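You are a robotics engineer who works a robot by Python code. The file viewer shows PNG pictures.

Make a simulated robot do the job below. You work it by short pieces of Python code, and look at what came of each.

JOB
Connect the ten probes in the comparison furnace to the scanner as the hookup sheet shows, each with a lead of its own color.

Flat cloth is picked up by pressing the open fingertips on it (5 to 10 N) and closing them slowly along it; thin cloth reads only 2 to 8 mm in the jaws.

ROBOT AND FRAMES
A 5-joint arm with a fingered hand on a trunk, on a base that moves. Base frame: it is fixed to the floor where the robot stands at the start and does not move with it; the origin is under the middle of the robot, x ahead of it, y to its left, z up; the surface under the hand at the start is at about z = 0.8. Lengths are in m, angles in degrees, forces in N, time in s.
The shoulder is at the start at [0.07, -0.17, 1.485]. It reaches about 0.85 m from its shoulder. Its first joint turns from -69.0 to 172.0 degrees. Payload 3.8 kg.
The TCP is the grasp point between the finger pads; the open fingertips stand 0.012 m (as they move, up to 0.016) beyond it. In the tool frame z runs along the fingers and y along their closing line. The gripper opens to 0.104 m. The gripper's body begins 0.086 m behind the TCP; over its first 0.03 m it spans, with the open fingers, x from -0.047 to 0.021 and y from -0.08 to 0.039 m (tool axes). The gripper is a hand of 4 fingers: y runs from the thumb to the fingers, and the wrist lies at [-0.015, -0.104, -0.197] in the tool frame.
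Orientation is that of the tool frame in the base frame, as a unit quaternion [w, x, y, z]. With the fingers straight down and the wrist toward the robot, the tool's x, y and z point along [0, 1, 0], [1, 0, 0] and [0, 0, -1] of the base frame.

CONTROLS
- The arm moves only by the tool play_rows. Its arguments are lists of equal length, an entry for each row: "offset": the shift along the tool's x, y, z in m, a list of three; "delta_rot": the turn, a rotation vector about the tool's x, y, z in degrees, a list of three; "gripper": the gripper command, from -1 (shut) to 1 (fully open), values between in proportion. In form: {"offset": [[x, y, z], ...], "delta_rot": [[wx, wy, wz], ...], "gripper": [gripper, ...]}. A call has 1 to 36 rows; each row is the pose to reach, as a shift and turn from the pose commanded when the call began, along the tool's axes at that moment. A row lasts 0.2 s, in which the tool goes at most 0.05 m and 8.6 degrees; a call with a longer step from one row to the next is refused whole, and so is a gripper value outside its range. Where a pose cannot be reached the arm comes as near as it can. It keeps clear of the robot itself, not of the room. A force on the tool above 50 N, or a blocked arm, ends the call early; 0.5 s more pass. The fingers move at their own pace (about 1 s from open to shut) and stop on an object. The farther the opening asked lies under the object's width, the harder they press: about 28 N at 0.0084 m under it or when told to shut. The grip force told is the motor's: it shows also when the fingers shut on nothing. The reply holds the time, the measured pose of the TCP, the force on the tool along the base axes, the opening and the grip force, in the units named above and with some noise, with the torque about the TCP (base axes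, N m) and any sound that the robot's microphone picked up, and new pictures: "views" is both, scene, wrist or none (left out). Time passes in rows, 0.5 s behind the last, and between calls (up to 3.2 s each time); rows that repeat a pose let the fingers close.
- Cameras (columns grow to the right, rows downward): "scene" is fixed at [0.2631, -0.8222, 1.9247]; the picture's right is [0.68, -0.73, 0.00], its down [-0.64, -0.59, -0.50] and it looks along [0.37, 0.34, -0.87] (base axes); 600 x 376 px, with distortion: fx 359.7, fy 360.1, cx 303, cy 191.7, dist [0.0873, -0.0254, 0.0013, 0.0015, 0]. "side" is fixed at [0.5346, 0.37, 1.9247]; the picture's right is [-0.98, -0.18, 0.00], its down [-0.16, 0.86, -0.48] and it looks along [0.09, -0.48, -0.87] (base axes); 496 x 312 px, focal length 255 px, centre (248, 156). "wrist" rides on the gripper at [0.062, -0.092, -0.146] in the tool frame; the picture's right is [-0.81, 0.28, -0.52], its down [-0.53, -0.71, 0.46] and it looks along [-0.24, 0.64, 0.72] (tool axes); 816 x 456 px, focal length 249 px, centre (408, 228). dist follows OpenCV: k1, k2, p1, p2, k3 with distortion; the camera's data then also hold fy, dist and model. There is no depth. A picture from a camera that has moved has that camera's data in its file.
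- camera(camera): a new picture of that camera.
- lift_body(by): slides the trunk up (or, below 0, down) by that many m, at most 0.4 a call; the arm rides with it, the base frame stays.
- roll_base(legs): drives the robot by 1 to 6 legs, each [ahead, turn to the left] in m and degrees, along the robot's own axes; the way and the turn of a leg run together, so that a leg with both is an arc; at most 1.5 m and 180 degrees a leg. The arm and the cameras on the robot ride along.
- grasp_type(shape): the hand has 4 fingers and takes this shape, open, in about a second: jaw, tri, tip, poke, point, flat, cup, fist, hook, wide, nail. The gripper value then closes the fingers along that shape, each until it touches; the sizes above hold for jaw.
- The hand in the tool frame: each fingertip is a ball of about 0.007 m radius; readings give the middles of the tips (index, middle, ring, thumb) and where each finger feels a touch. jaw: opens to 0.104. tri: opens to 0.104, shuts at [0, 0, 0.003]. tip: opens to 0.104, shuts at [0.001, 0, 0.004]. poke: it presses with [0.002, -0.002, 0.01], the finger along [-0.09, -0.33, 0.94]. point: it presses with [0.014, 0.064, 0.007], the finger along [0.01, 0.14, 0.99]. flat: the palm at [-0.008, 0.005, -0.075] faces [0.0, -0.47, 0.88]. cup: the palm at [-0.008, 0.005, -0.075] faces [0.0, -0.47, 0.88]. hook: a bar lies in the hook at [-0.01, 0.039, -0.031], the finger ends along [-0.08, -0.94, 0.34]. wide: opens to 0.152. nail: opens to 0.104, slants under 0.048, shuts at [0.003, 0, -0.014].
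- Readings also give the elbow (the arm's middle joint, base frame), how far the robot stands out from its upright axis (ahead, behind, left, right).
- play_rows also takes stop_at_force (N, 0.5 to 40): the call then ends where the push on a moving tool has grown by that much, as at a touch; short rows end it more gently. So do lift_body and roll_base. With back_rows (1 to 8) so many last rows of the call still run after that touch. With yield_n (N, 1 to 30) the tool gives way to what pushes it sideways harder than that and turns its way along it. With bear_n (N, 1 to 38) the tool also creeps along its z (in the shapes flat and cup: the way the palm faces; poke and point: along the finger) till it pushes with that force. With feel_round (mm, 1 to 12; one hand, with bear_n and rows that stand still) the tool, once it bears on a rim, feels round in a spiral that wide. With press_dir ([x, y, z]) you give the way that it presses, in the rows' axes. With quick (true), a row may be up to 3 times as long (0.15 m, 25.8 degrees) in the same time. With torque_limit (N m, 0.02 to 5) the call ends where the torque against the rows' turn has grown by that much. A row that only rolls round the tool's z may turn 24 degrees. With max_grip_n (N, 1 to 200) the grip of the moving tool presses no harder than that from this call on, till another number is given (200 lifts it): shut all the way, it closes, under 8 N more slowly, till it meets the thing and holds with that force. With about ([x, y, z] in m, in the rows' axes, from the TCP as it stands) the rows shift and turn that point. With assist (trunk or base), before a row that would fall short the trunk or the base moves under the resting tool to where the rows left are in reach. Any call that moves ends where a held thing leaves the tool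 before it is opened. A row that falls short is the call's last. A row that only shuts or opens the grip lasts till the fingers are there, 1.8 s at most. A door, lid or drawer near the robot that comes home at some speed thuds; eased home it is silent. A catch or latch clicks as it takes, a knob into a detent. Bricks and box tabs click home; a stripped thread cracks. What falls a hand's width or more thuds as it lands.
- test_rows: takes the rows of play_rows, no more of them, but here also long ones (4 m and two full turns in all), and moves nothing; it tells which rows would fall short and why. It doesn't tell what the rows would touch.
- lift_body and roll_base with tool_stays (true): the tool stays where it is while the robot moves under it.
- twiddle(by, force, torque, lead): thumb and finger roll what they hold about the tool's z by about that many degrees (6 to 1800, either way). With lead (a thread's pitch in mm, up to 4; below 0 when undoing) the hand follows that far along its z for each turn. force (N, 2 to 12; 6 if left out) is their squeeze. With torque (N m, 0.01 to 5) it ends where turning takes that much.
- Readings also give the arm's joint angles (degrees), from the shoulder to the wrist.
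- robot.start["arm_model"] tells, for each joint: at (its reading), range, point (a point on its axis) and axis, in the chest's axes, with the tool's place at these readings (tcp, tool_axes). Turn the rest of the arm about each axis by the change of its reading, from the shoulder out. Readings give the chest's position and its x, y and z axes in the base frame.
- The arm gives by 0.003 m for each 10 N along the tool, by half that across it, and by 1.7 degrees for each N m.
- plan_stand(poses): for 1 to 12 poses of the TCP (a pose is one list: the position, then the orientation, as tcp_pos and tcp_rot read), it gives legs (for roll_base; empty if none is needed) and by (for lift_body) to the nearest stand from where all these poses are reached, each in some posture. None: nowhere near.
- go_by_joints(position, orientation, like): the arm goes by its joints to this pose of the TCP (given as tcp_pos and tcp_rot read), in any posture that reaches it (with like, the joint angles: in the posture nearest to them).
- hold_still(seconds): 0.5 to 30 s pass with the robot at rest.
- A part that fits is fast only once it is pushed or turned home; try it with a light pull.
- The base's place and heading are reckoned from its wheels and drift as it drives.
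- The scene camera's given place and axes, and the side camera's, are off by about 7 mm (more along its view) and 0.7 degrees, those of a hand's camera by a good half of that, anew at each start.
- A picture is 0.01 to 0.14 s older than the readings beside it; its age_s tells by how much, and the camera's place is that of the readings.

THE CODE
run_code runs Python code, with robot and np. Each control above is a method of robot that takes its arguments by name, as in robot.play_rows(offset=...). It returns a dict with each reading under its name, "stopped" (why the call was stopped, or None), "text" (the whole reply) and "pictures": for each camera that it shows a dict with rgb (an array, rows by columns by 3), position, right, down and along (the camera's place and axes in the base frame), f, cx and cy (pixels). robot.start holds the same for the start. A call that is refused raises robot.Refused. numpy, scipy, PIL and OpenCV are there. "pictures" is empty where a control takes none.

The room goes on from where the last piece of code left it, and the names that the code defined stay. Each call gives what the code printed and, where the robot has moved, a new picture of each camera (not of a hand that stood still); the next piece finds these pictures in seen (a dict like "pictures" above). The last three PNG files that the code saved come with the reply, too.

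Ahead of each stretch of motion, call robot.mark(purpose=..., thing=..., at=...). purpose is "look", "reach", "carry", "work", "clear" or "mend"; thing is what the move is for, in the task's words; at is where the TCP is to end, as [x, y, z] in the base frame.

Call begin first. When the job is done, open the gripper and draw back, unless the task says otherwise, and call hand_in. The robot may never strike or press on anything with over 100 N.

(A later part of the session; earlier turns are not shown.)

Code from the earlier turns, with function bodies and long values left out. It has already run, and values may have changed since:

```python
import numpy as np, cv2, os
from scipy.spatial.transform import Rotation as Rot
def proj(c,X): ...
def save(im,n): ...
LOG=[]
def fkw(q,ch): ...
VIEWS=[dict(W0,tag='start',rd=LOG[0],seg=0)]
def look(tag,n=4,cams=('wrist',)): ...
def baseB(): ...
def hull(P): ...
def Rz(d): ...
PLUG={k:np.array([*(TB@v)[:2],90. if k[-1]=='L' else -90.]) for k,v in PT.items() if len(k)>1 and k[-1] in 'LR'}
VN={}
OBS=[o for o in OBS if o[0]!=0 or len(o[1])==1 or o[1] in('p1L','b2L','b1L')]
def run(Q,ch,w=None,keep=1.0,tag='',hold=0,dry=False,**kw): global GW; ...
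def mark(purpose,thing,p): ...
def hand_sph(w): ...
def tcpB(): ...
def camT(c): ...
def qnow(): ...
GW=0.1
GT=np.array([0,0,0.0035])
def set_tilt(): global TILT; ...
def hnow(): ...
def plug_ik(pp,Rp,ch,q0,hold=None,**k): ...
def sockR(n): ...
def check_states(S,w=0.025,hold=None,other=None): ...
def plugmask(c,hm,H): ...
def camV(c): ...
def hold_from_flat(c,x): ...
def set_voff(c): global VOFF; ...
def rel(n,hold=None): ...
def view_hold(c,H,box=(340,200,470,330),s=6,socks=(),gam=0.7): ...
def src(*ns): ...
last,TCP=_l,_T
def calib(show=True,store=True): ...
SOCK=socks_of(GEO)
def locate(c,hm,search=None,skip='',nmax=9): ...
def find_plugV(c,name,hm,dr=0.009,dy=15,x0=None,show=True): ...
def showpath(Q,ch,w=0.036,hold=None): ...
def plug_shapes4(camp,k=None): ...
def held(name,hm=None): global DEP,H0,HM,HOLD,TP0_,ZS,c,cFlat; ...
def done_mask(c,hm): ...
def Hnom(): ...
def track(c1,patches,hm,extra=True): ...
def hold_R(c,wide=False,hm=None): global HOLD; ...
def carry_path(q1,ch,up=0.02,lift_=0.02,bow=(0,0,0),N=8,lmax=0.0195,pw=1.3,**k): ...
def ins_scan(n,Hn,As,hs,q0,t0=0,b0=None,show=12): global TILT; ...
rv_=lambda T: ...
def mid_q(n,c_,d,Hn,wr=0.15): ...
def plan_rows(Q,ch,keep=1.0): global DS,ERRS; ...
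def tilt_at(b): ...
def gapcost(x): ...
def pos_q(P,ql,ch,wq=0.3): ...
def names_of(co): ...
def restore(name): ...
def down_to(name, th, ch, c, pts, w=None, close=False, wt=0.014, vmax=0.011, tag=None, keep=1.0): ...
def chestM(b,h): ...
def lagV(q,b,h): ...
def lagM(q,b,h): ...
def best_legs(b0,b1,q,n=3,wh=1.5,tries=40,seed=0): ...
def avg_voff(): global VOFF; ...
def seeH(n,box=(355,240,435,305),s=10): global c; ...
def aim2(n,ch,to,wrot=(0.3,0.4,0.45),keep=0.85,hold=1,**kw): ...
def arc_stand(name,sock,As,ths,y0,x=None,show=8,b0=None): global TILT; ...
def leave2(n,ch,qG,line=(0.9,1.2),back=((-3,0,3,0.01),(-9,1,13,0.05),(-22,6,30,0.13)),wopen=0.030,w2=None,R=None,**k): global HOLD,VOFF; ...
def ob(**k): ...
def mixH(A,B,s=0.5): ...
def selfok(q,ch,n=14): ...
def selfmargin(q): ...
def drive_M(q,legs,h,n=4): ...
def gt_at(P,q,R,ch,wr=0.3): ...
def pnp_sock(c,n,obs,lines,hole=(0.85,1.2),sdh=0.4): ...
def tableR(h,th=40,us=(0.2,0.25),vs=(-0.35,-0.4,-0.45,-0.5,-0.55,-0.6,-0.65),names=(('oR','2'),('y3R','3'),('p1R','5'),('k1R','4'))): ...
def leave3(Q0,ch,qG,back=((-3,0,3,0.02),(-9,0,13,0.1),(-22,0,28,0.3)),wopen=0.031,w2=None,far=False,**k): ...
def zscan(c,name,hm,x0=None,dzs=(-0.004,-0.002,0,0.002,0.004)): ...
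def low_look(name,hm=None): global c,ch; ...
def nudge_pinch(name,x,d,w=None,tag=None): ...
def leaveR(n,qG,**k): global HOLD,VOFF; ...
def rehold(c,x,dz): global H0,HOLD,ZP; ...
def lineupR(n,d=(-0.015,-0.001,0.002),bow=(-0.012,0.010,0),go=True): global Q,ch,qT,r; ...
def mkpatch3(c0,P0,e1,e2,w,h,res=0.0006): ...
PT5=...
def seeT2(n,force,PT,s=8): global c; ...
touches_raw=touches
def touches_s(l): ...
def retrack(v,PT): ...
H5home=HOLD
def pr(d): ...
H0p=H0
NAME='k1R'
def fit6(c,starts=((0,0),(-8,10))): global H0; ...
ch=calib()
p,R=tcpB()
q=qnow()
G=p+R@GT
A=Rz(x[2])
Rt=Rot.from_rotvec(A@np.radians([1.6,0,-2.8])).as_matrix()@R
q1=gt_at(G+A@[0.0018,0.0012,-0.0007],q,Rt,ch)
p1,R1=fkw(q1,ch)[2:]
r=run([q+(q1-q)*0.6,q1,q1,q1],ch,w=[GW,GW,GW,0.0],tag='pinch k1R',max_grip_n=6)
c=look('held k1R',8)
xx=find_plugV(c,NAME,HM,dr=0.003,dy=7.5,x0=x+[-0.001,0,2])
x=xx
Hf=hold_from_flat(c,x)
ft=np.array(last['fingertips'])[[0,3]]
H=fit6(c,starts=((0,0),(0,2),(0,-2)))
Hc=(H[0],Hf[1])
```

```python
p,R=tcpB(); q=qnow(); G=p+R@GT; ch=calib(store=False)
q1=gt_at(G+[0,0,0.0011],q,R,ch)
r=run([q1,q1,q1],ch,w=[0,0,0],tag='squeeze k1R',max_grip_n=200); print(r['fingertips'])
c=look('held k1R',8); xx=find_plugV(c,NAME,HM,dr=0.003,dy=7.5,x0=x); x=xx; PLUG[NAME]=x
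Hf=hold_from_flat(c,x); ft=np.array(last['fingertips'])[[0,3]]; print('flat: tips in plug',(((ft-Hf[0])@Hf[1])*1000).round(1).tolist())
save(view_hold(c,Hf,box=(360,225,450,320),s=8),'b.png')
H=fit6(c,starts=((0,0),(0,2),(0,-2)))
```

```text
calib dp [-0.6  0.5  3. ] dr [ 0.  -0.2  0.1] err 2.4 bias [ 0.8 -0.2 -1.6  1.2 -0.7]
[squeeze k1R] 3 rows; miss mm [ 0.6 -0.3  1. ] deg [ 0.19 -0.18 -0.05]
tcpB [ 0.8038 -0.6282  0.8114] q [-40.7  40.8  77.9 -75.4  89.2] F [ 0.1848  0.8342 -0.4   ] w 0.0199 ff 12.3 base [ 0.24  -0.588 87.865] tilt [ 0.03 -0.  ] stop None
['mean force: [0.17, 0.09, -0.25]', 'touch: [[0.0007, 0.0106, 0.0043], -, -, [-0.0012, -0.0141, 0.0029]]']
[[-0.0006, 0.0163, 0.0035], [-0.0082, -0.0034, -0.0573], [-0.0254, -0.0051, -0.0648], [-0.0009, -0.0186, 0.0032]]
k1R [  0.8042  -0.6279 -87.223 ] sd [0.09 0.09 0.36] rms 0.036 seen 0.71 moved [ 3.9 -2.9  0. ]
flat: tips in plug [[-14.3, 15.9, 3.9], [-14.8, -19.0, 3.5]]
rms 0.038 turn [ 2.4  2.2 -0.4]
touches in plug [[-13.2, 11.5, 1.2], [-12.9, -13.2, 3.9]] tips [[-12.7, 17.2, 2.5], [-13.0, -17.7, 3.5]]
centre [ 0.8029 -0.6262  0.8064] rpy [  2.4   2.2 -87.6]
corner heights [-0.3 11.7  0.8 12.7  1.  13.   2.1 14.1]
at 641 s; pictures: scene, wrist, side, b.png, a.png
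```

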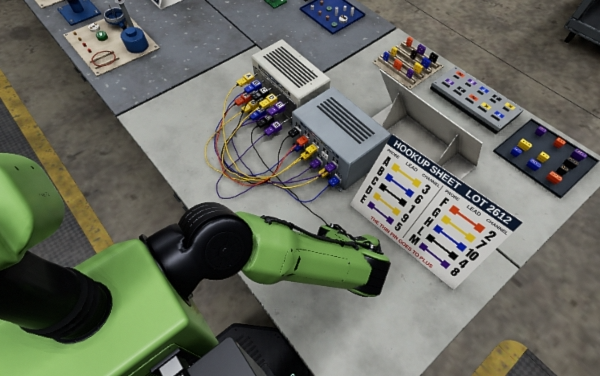

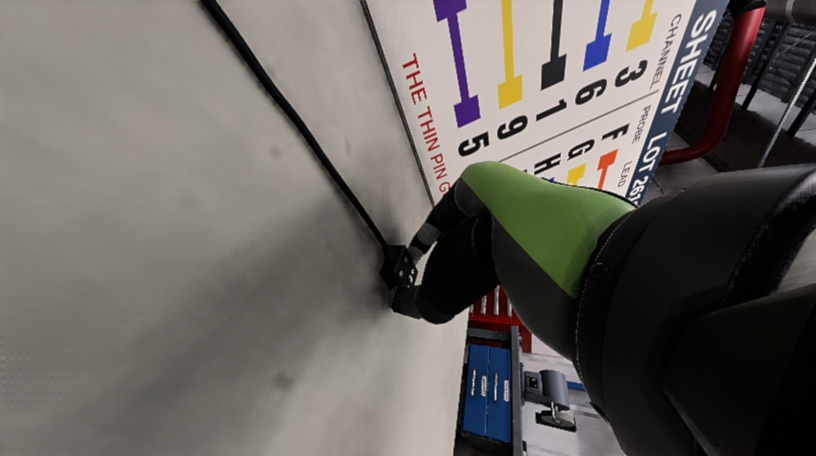

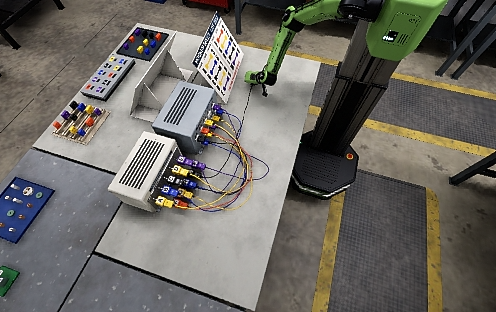

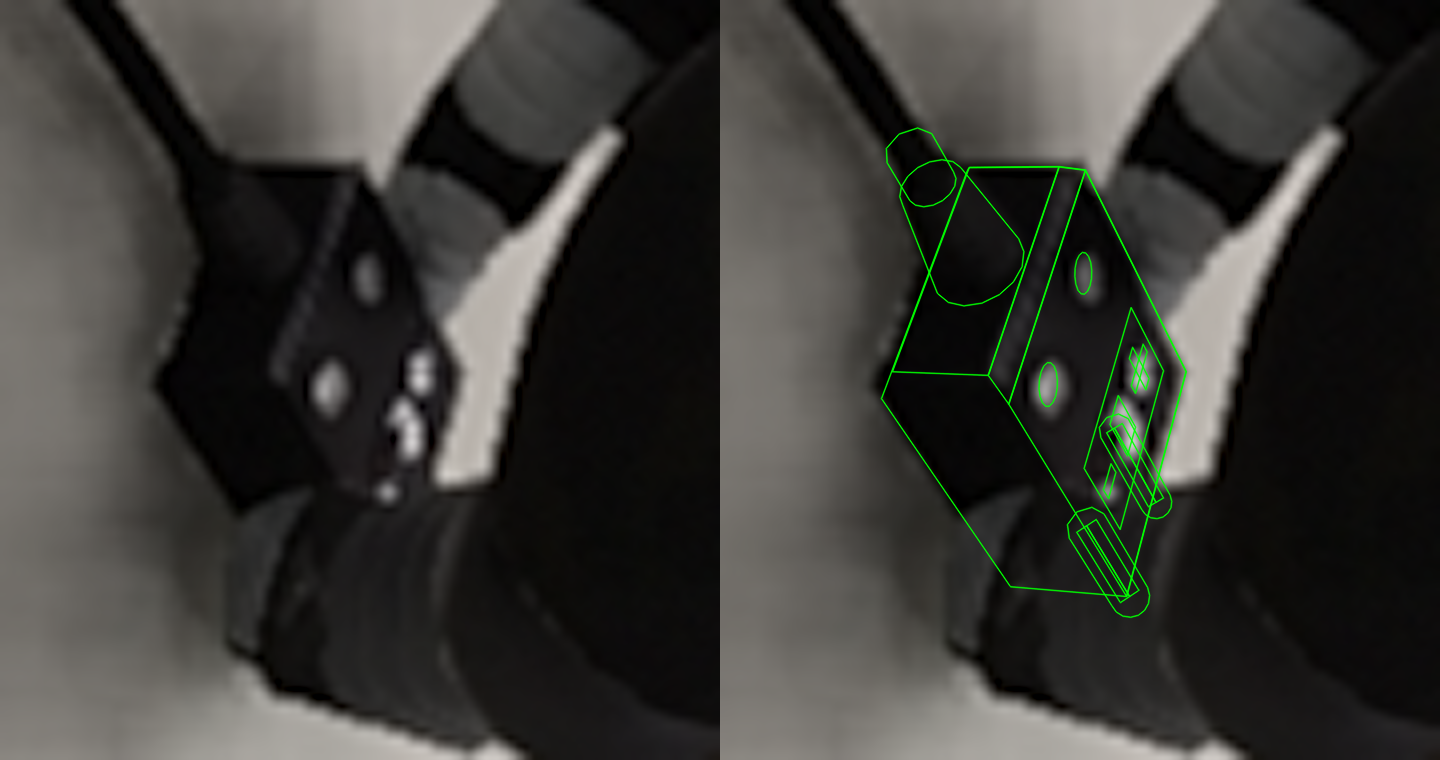

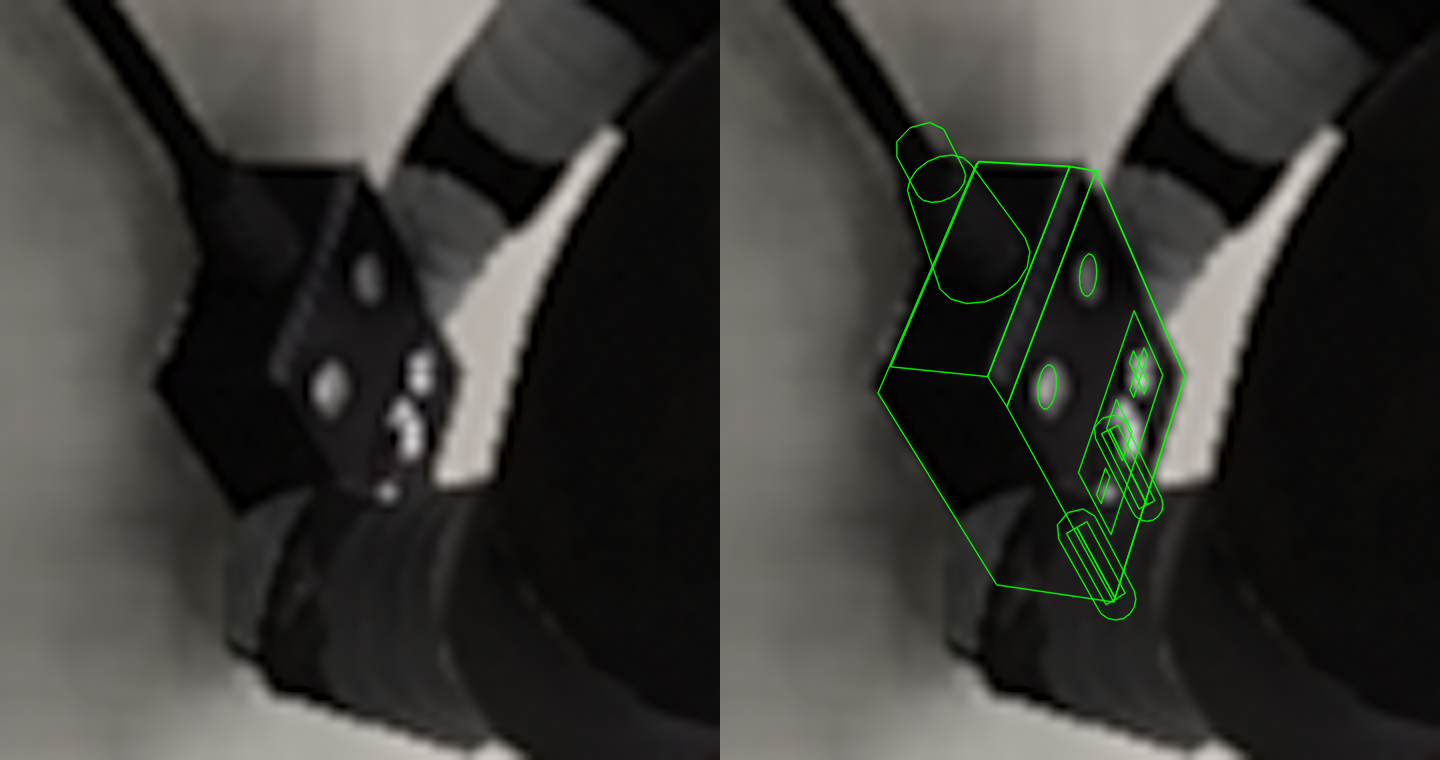

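```python
prev=None
for l in LOG:
    f=l['finger_force']
    if (f>3 and (prev is None or abs(f-prev)>3)) : print(l['tag'],l['clock'],f,l['grip_width'],'|',end=' ')
    prev=f
print(); print(last['text'])
```

```text
grip 35.2 28.0 0.0229 | lift 36.8 12.4 0.0242 | push 54.8 28.6 0.0222 | pinch k1L 70.7 19.1 0.0201 | swing 75.4 12.8 0.0206 | enter L 82.7 27.6 0.0185 | home L 90.1 28.0 0.0214 | home L 94.5 16.5 0.0104 | pinch k2L 105.2 14.5 0.0178 | enter C 115.7 27.9 0.0151 | back off C 118.3 12.8 0.0141 | pinch k2L 131.5 27.9 0.0261 | trunk 133.0 13.1 0.0227 | enter C 140.9 28.1 0.0204 | pinch b2R 162.9 28.2 0.0169 | pinch p2L 185.7 28.5 0.019 | trunk 187.3 12.8 0.0152 | enter M 195.8 23.9 0.0153 | back off M 199.0 12.4 0.0157 | steady grip 206.1 4.7 0.0158 | enter M 211.0 9.8 0.0146 | regrip M 214.2 28.3 0.0194 | pinch y1R 229.3 13.5 0.0206 | feed 7 237.5 26.4 0.02 | pinch p2R b 250.3 27.7 0.0147 | carry 8 255.7 12.5 0.0151 | feed 8 259.6 20.9 0.0156 | home 8 262.3 28.2 0.0154 | pinch y2R 273.5 4.7 0.0178 | pinch y2R b 274.4 27.8 0.0164 | lift y2R 277.1 12.5 0.0172 | feed 9b 288.4 27.8 0.0168 | pinch b1R 299.1 27.9 0.021 | pinch k2R 322.7 14.7 0.0178 | feed 1 332.1 22.5 0.0216 | home 1 334.0 28.4 0.0199 | pinch p1L 352.5 28.1 0.0188 | carry E 357.0 12.3 0.0185 | feed E 363.5 20.9 0.0198 | feed E b 365.0 28.3 0.0176 | pinch y2L 377.7 27.6 0.0202 | carry D 381.8 12.6 0.0226 | feed D b 390.9 28.1 0.0204 | pinch y1L 404.9 28.0 0.0199 | carry G 409.0 12.4 0.0218 | feed G 412.2 27.8 0.0187 | back G 414.8 5.6 0.0152 | feed G b 418.8 28.0 0.0131 | pinch oL 439.9 27.9 0.0183 | pinch oL 447.7 15.6 0.0191 | line up F 465.1 6.2 0.0211 | home F 469.2 27.3 0.0173 | pinch b2L 481.3 27.8 0.0167 | carry B 484.9 12.9 0.019 | line up B 488.2 6.0 0.0191 | home B 493.3 28.0 0.0171 | pinch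 y3L 506.0 28.3 0.0181 | carry A 511.9 12.7 0.019 | line up A 518.7 6.2 0.0203 | home A 523.5 28.5 0.0143 | regrip A 528.0 28.0 0.0153 | pinch oR b 552.6 12.9 0.0192 | home 2 566.8 27.9 0.0208 | pinch y3R 578.7 15.0 0.0178 | feed 3 593.1 27.4 0.018 | pinch p1R 605.2 27.9 0.0228 | pinch k1R 634.3 28.8 0.0189 | ease k1R 635.4 4.4 0.0199 | pinch k1R 640.0 5.6 0.0181 | squeeze k1R 641.1 12.3 0.0199 | 
clock: 641.1
tcp_pos: [0.698, -0.742, 0.8115]
tcp_rot: [0.234, 0.703, 0.627, -0.241]
wrist_force: [0.3, 0.8, -0.4]
mean force: [0.17, 0.09, -0.25]
ft_torque: [0.01, 0.0, -0.01]
grip_width: 0.0199
finger_force: 12.3
shape: tip
fingertips: [[-0.0006, 0.0163, 0.0035], [-0.0082, -0.0034, -0.0573], [-0.0254, -0.0051, -0.0648], [-0.0009, -0.0186, 0.0032]]
touch: [[0.0007, 0.0106, 0.0043], -, -, [-0.0012, -0.0141, 0.0029]]
joint angles: [-40.7, 40.8, 0.0, 77.9, 0.0, -75.4, 89.2]
elbow: [0.5183, -0.7661, 1.1996]
joints allow a turn about the tool's z of: [0.0, 0.0]
trunk travel left (down, up): [-0.866, 0.074]
robot x, y, heading: [0.1461, -0.6243, 79.8]
stands out: [0.272, 0.272, 0.309, 0.606]
chest position: [0.1447, -0.6228, 1.4147]
chest axes: [[0.177, 0.9842, 0.0], [-0.9842, 0.177, 0.0005], [0.0005, -0.0001, 1.0]]
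stops so far: 3
at 641 s; pictures: none, as the robot has not moved
```

```python
GRIP0=len(LOG)-1
def toff():
    O=[touches_raw(l).mean(0)-np.array(l['fingertips'])[[0,3]].mean(0) for l in LOG[GRIP0:] if touches_raw(l) is not None and np.linalg.norm(l['wrist_force'])<2]
    return np.sum(O,0)/(len(O)+1.0)
def touches_s2(l):
    ft=np.array(l['fingertips'])[[0,3]]; d=(ft[0]-ft[1]); d/=np.linalg.norm(d); m=ft.mean(0)+toff()
    return np.array([m+d*0.01275,m-d*0.01275])
touches=touches_s2
cp=camT(c)['position']; M=touches(c['rd']).mean(0); r_=(Hf[0]+Hf[1]@[-0.0175,0,0]-cp); r_/=np.linalg.norm(r_)
s_=((M-Hf[0])@Hf[1])[1]/(r_@Hf[1])[1]; print('shift along ray',round(s_*1000,1))
H0=HOLD=(Hf[0]+r_*s_,Hf[1]); TP0_=(M-H0[0])@H0[1]; cFlat=c; ZS=[]; DEP=[]; print(TP0_.round(4),'GT in plug',((GT-H0[0])@H0[1]*1000).round(1))
ch=calib(); Hn=Hnom(); n='4'
o=ins_scan(n,Hn,[0],[hnow()],[-25,55,75,-15,22]); cI=o[0]
q,e,rv=plug_ik(SOCK[n]-[0.0145,0,0],sockR(n),ch,cI['q'],Hn,wrot=(0.012,0.025,0.025)); print('from here',q.round(),rv.round(1))
print(H0[1].round(3),H0p[1].round(3))
```

```text
shift along ray -3.7
[-0.0119  0.      0.0019] GT in plug [-12.2   1.5   1.6]
calib dp [-0.5  0.7  1.8] dr [-0.2  0.   0.2] err 1.3 bias [ 0.4 -0.1 -1.1  0.9 -0.2]
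0.358 a 0 t -0.3 h 1.418 b [ 0.24  -0.588 87.595] q [-23.  56.  74. -17.  24.] k [ 0.7  0.9 -0.2] smin 0.127 qc 1.1 tot 1.1
from here [-25.  57.  75. -18.  25.] [-0.8  0.2  0. ]
[[-0.774  0.028 -0.633]
 [ 0.016  1.     0.026]
 [ 0.633  0.01  -0.774]] [[-0.763 -0.013 -0.646]
 [-0.014  1.    -0.004]
 [ 0.646  0.006 -0.763]]
at 641 s; pictures: scene, wrist, side
```

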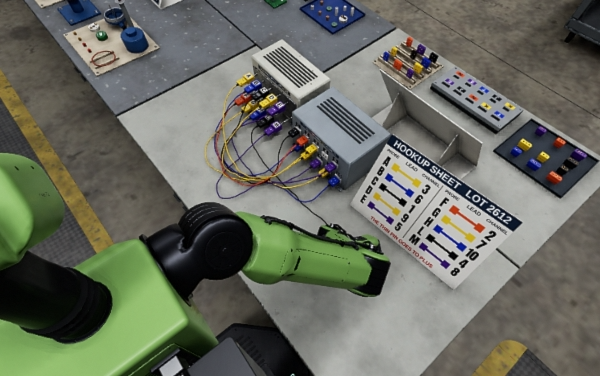

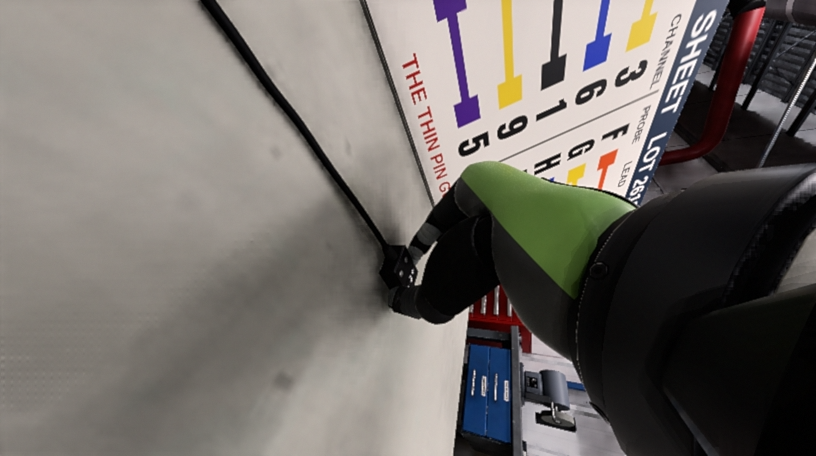

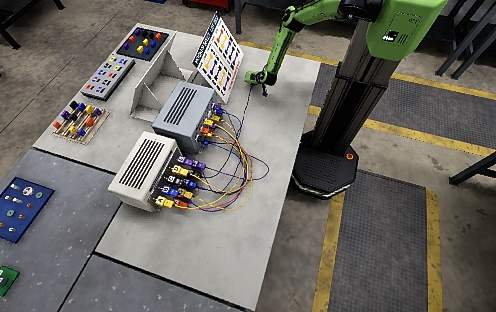

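```python
qT,rv=mid_q(n,dict(cI,b=baseB(),q=q),(-0.075,-0.012,0.022),Hn); print(qT.round(),rv.round(1),fkw(qT,ch)[2].round(3))
qM=pos_q(np.array([0.815,-0.272,0.932]),qT,ch); print(qM.round())
Q=carry_path(qM,ch,up=0.024,lift_=0.03,pw=1.0,bow=(-0.012,0,0)); showpath(Q,ch,0.02,HOLD); run(Q,ch,keep=0.3,dry=True); print(ERRS)
for qq in Q[::2]:
    p,R=fkw(qq,ch)[2:]; print(p.round(3),'plug rpy',Rot.from_matrix(R@HOLD[1]).as_euler('xyz',degrees=True).round(),check_states([(qq,ch)],0.02,HOLD))
# what the camera will see
p,R=fkw(qM,ch)[2:]; ct=camT(c); cs=dict(ct); cs['position']=p+R@ct['position']
for k in('right','down','along'): cs[k]=R@ct[k]
hm0=plugmask(c,HM,HOLD); im=(hm0>0)[...,None]*np.uint8([200,200,200]); im=np.ascontiguousarray(im.astype(np.uint8))
for s_ in '1 2 3 4 5 6 7 8 9 10'.split():
    uv=proj(cs,SOCK[s_]+np.array([[0,a,b] for a,b in((.016,.009),(-.016,.009),(-.016,-.009),(.016,-.009))])); cv2.polylines(im,[uv.astype(np.int32)],True,(255,0,0),1); cv2.putText(im,s_,tuple(uv[0].astype(int)),0,0.35,(0,0,255))
save(cv2.resize(im[100:400,250:550],None,fx=2.5,fy=2.5),'a.png')
```

```text
[-37.  64.  96. -31.  32.] [-5.7  2.4  4.3] [ 0.811 -0.268  0.93 ]
[-37.  65.  96. -32.  32.]
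[[0.8, -0.6, 0.83], [0.8, -0.56, 0.85], [0.8, -0.51, 0.88], [0.8, -0.46, 0.9], [0.8, -0.42, 0.91], [0.8, -0.37, 0.92], [0.81, -0.32, 0.93], [0.81, -0.28, 0.93]]
[[-41.0, 42.0, 82.0, -78.0, 84.0], [-43.0, 50.0, 98.0, -79.0, 67.0], [-44.0, 59.0, 106.0, -68.0, 52.0], [-42.0, 65.0, 102.0, -46.0, 38.0]]
17 rows gear 0.028 plug 5 bench 0.016 arm 0.21 max gap 0.001
dry ok 17 (np.float64(0.028819867237086627), np.float64(6.749093599817341))
[1, 1, 1, 1, 1, 1, 1, 1, 1, 1, 1, 1, 1, 1, 1, 1, 1]
[ 0.803 -0.62   0.817] plug rpy [ -1.  -1. -86.] gear 0.075 sheet bench 0.005 arm 0.20
[ 0.8   -0.582  0.841] plug rpy [ -4.  -3. -77.] gear 0.088 sheet bench 0.029 arm 0.22
[ 0.798 -0.533  0.868] plug rpy [ -8.  -4. -64.] gear 0.102 sheet bench 0.055 arm 0.25
[ 0.797 -0.487  0.888] plug rpy [-11.  -3. -50.] gear 0.112 plug 10 bench 0.074 arm 0.28
[ 0.798 -0.441  0.904] plug rpy [-13.  -1. -37.] gear 0.089 plug 5 bench 0.090 arm 0.28
[ 0.801 -0.395  0.917] plug rpy [-14.  -0. -24.] gear 0.068 plug 5 bench 0.103 arm 0.28
[ 0.805 -0.344  0.927] plug rpy [-13.   1. -10.] gear 0.043 plug 5 bench 0.113 arm 0.27
[ 0.81  -0.296  0.931] plug rpy [-9.  3.  2.] gear 0.028 plug 5 bench 0.117 arm 0.26
[ 0.815 -0.272  0.932] plug rpy [-6.  3.  6.] gear 0.033 plug 5 bench 0.118 arm 0.25
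at 641 s; pictures: scene, wrist, side, a.png
```

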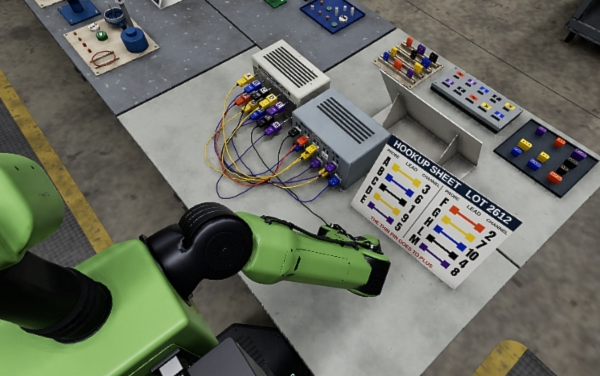

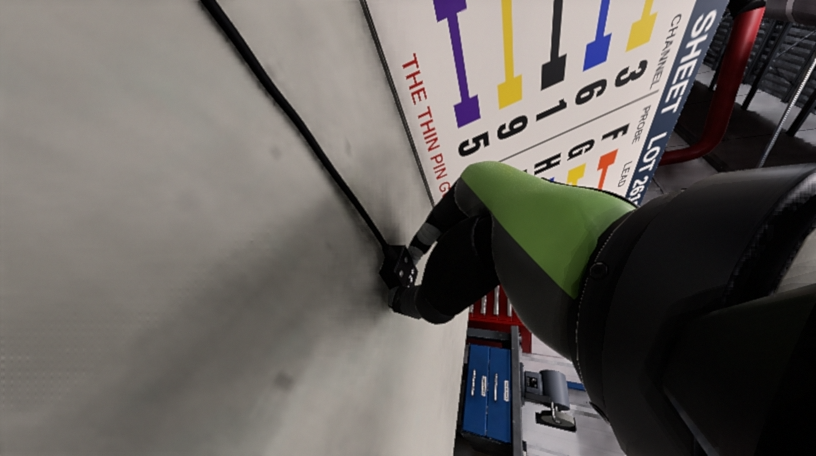

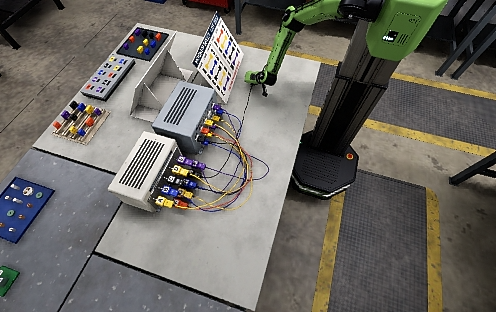

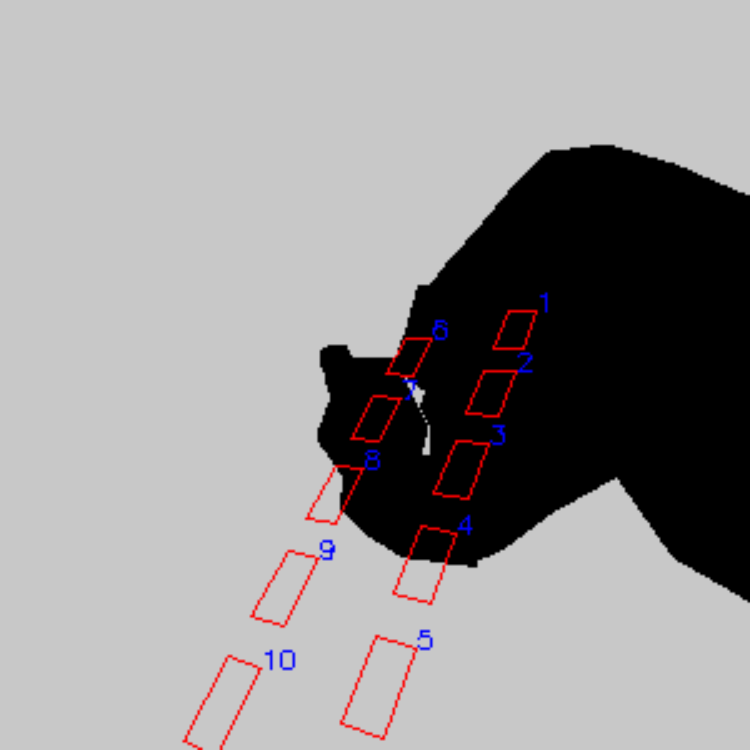

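```python
qM=pos_q(np.array([0.803,-0.254,0.934]),qT,ch); print(qM.round())
p,R=fkw(qM,ch)[2:]; cs=dict(ct); cs['position']=p+R@ct['position']
for k in('right','down','along'): cs[k]=R@ct[k]
uv=proj(cs,SOCK['4']+np.array([[0,a,b] for a,b in((.016,.009),(-.016,.009),(-.016,-.009),(.016,-.009))])).astype(int); print(uv.tolist(),hm0[uv[:,1],uv[:,0]])
Q=carry_path(qM,ch,up=0.024,lift_=0.03,pw=1.0,bow=(-0.008,0,0)); showpath(Q,ch,0.02,HOLD)
mark('carry','black lead plug to scanner channel 4',SOCK['4']+[-0.027,0,0.004])
r=run(Q,ch,keep=0.3,tag='carry 4'); print(r['fingertips'])
c=look('at 4',8); save(cv2.resize(c['rgb'][150:456,250:560],None,fx=3.5,fy=3.5,interpolation=cv2.INTER_CUBIC),'a.png')
```

```text
[-35.  63.  96. -30.  32.]
[[432, 336], [423, 367], [407, 363], [417, 334]] [1. 1. 1. 1.]
[[0.8, -0.6, 0.83], [0.8, -0.55, 0.86], [0.8, -0.5, 0.88], [0.8, -0.45, 0.9], [0.8, -0.4, 0.91], [0.8, -0.35, 0.92], [0.8, -0.3, 0.93], [0.8, -0.26, 0.93]]
[[-41.0, 42.0, 82.0, -78.0, 84.0], [-43.0, 50.0, 99.0, -79.0, 67.0], [-43.0, 59.0, 106.0, -67.0, 52.0], [-40.0, 65.0, 103.0, -45.0, 38.0]]
17 rows gear 0.038 plug 5 bench 0.017 arm 0.21 max gap 0.001
[carry 4] 17 rows; miss mm [ 0.7 -2.9 -2.3] deg [-0.08  0.06  0.01]
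tcpB [ 0.8037 -0.2569  0.9317] q [-35.   63.   96.3 -30.   32.3] F [ 0.0289  0.5091 -0.4   ] w 0.0197 ff 12.8 base [ 0.24  -0.588 87.865] tilt [ 0.03 -0.  ] stop None
['touch: [[0.0001, 0.0118, 0.0039], -, -, [-0.0023, -0.014, 0.003]]']
[[-0.0006, 0.0163, 0.0035], [-0.0081, -0.0016, -0.0594], [-0.0251, -0.0049, -0.065], [-0.0023, -0.0196, 0.0024]]
at 645 s; pictures: scene, wrist, side, a.png
```

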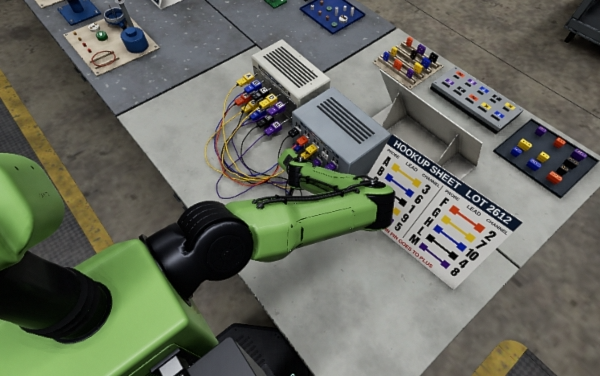

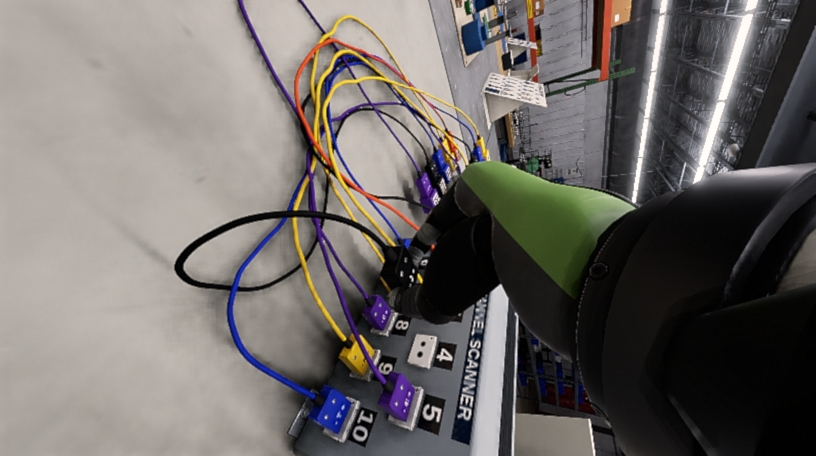

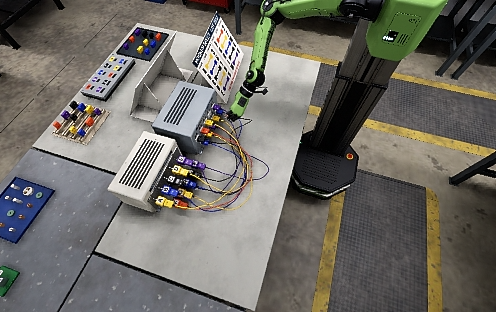

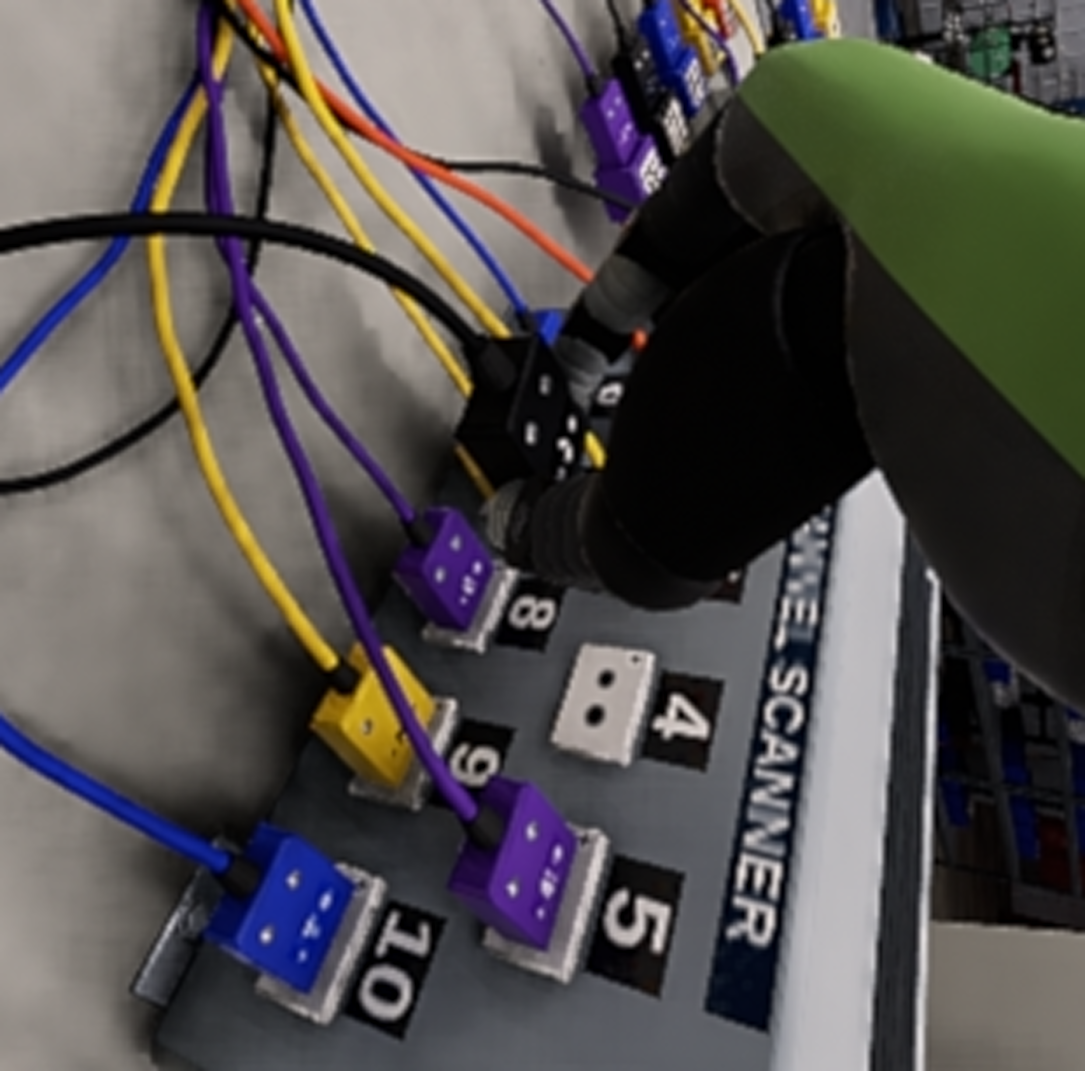

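```python
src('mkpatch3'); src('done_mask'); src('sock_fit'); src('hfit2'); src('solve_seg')
hm0=plugmask(c,HM,HOLD); hmx=done_mask(c,hm0)
locate(c,hmx,nmax=8); vi=len(VIEWS)-1; VN4=VN[vi].copy(); cMid=c
print({k:(v[0].mean(0).round(4),v[0].shape) for k,v in PT5.items()})
track(c,PT5,hm0,extra=True); print('4 px',[ (o[2]-proj(camV(c),SOCK['4'])).round(2) for o in OBS if o[0]==vi and o[1]=='4']); VN[vi]=VN4
hold_R(c,wide=True); set_voff(c); rel('4'); save(view_hold(c,HOLD,box=(360,225,450,320),s=8),'a.png')
```

```text
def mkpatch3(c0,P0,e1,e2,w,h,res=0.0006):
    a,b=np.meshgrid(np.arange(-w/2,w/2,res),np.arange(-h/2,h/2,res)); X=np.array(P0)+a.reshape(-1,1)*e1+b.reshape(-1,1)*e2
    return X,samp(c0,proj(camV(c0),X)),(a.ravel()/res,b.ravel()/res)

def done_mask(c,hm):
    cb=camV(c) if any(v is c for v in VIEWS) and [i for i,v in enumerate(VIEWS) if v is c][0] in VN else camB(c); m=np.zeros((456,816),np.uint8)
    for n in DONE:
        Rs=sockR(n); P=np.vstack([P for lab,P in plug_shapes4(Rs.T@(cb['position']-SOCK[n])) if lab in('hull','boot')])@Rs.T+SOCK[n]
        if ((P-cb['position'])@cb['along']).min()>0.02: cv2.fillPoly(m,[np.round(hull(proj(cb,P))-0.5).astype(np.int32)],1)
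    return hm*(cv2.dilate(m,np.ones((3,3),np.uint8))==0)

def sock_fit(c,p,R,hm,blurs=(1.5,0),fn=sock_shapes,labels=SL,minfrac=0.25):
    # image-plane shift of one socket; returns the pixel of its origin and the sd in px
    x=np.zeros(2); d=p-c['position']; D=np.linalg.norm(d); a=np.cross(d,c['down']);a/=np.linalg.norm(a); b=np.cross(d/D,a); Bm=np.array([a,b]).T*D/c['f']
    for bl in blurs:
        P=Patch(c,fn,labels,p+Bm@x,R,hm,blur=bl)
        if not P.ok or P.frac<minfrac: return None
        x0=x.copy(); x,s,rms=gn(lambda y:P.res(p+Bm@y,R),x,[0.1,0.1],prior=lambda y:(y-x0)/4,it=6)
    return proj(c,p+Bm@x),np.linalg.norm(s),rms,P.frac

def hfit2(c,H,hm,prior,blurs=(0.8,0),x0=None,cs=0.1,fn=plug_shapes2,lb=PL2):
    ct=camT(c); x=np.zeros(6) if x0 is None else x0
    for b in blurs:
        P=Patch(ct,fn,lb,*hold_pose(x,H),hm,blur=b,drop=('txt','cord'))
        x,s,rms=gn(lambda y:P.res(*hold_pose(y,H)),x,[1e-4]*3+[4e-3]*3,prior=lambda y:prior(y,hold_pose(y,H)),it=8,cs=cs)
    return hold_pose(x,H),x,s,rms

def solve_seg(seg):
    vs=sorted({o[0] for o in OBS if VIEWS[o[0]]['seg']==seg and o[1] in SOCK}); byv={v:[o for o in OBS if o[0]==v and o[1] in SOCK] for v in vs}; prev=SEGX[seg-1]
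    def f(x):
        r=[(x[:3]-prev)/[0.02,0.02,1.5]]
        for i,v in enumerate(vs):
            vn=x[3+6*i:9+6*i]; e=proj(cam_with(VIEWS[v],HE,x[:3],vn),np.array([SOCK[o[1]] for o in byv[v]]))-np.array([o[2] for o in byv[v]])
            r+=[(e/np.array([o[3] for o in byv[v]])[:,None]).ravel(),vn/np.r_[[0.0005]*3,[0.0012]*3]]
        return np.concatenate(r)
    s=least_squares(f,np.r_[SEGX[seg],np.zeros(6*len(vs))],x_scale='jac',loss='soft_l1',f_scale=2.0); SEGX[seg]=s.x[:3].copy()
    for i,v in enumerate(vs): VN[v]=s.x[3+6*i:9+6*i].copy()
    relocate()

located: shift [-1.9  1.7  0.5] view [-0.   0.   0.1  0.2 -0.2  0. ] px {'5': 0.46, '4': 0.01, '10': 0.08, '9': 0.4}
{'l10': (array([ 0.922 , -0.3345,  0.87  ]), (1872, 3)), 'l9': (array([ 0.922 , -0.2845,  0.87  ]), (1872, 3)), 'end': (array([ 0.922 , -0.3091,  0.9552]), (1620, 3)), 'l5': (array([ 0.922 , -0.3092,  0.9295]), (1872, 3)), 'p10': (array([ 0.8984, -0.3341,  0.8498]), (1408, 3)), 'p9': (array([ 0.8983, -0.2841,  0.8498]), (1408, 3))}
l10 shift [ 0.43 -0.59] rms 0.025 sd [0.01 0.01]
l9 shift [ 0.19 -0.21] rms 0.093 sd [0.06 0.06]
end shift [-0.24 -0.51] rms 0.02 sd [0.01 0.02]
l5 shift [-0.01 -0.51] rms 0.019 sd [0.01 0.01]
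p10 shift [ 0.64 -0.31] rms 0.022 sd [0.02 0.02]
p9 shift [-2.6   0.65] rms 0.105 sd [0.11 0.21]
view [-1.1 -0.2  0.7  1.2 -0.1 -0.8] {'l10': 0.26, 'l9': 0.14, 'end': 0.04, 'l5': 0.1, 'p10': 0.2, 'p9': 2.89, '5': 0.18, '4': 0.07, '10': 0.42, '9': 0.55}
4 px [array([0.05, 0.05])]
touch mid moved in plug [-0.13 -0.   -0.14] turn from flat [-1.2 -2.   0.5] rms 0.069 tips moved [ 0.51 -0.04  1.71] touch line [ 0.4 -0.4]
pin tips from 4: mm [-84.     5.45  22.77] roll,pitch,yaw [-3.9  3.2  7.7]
at 645 s; pictures: a.png
```

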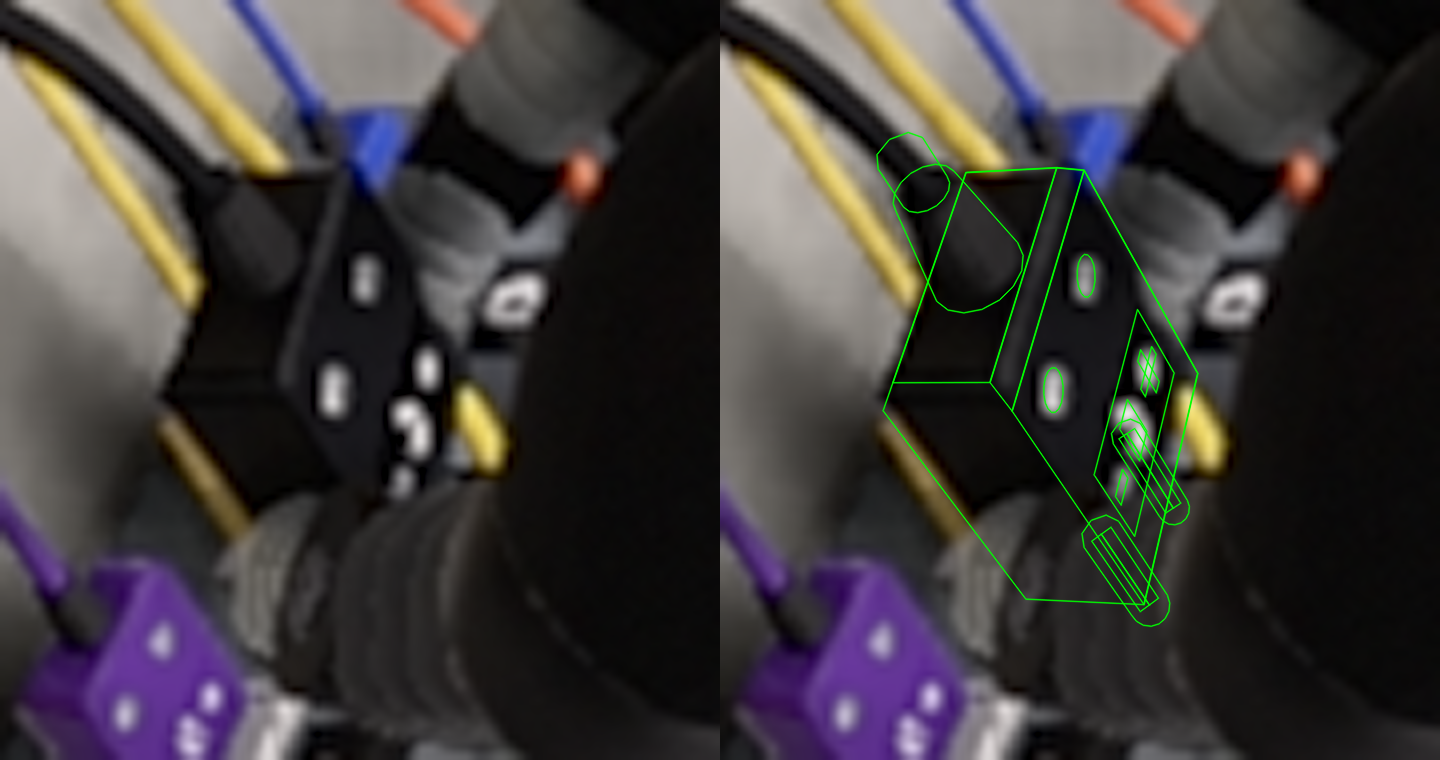

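```python
V_=np.array([0,1.,0]); Z_=np.array([0,0,1.]); U_=np.array([1.,0,0])
PT4={}
for nm in('10','5','8','4'): PT4['l'+nm]=mkpatch3(cMid,[0.922,SOCK[nm][1],SOCK[nm][2]+0.026],V_,Z_,0.031,0.0215)
for nm in('10','5','8'): PT4['p'+nm]=mkpatch3(cMid,[SOCK[nm][0]-0.0185,SOCK[nm][1],SOCK[nm][2]+0.006],U_,V_,0.026,0.019)
PT4['end']=mkpatch3(cMid,[0.922,-0.309,0.9552],V_,Z_,0.036,0.016)
cb=camV(cMid); im=cv2.resize(cMid['rgb'][280:456,290:500],None,fx=5,fy=5,interpolation=cv2.INTER_CUBIC)
for k,(X,_,_) in PT4.items(): cv2.polylines(im,[((hull(proj(cb,X))-[290,280])*5).astype(np.int32)],True,(0,255,0),1)
for dv in(0.0055,-0.0055):
    for r_ in(0.0025,): 
        t=np.linspace(0,6.3,20); cv2.polylines(im,[((proj(cb,SOCK['4']+np.c_[0*t,dv+r_*np.cos(t),r_*np.sin(t)])-[290,280])*5).astype(np.int32)],True,(255,0,0),1)
save(im,'a.png')
set_tilt(); ch=calib(); q,e,rv=plug_ik(SOCK[n]-[0.0145,0,0],sockR(n),ch,cI['q'],HOLD,wrot=(0.012,0.025,0.025)); print(q.round(),rv.round(1))
p,R=fkw(q,ch)[2:]; ct=camT(c); cs=dict(ct); cs['position']=p+R@ct['position']
for k in('right','down','along'): cs[k]=R@ct[k]
im=np.ascontiguousarray(((hm0>0)[...,None]*np.uint8([200,200,200])).astype(np.uint8))
for s_ in('5',):
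    P=np.vstack([P for lab,P in plug_shapes4(cs['position']-SOCK[s_]) if lab in('hull','boot')])+SOCK[s_]; cv2.fillPoly(im,[hull(proj(cs,P)).astype(np.int32)],(150,100,200))
for k,(X,_,_) in PT4.items(): uv=hull(proj(cs,X)); cv2.polylines(im,[uv.astype(np.int32)],True,(255,0,0),1); cv2.putText(im,k,tuple(uv.mean(0).astype(int)),0,0.3,(0,0,255))
save(cv2.resize(im[180:456,270:520],None,fx=3,fy=3),'b.png')
```

```text
calib dp [-1.1  1.8  3.1] dr [ 0.1 -0.1  0. ] err 4.1 bias [ 0.2 -0.9 -0.8  0.8 -1. ]
[-24.  56.  76. -21.  26.] [-1.3  0.3  0. ]
at 645 s; pictures: scene, wrist, side, a.png, b.png
```

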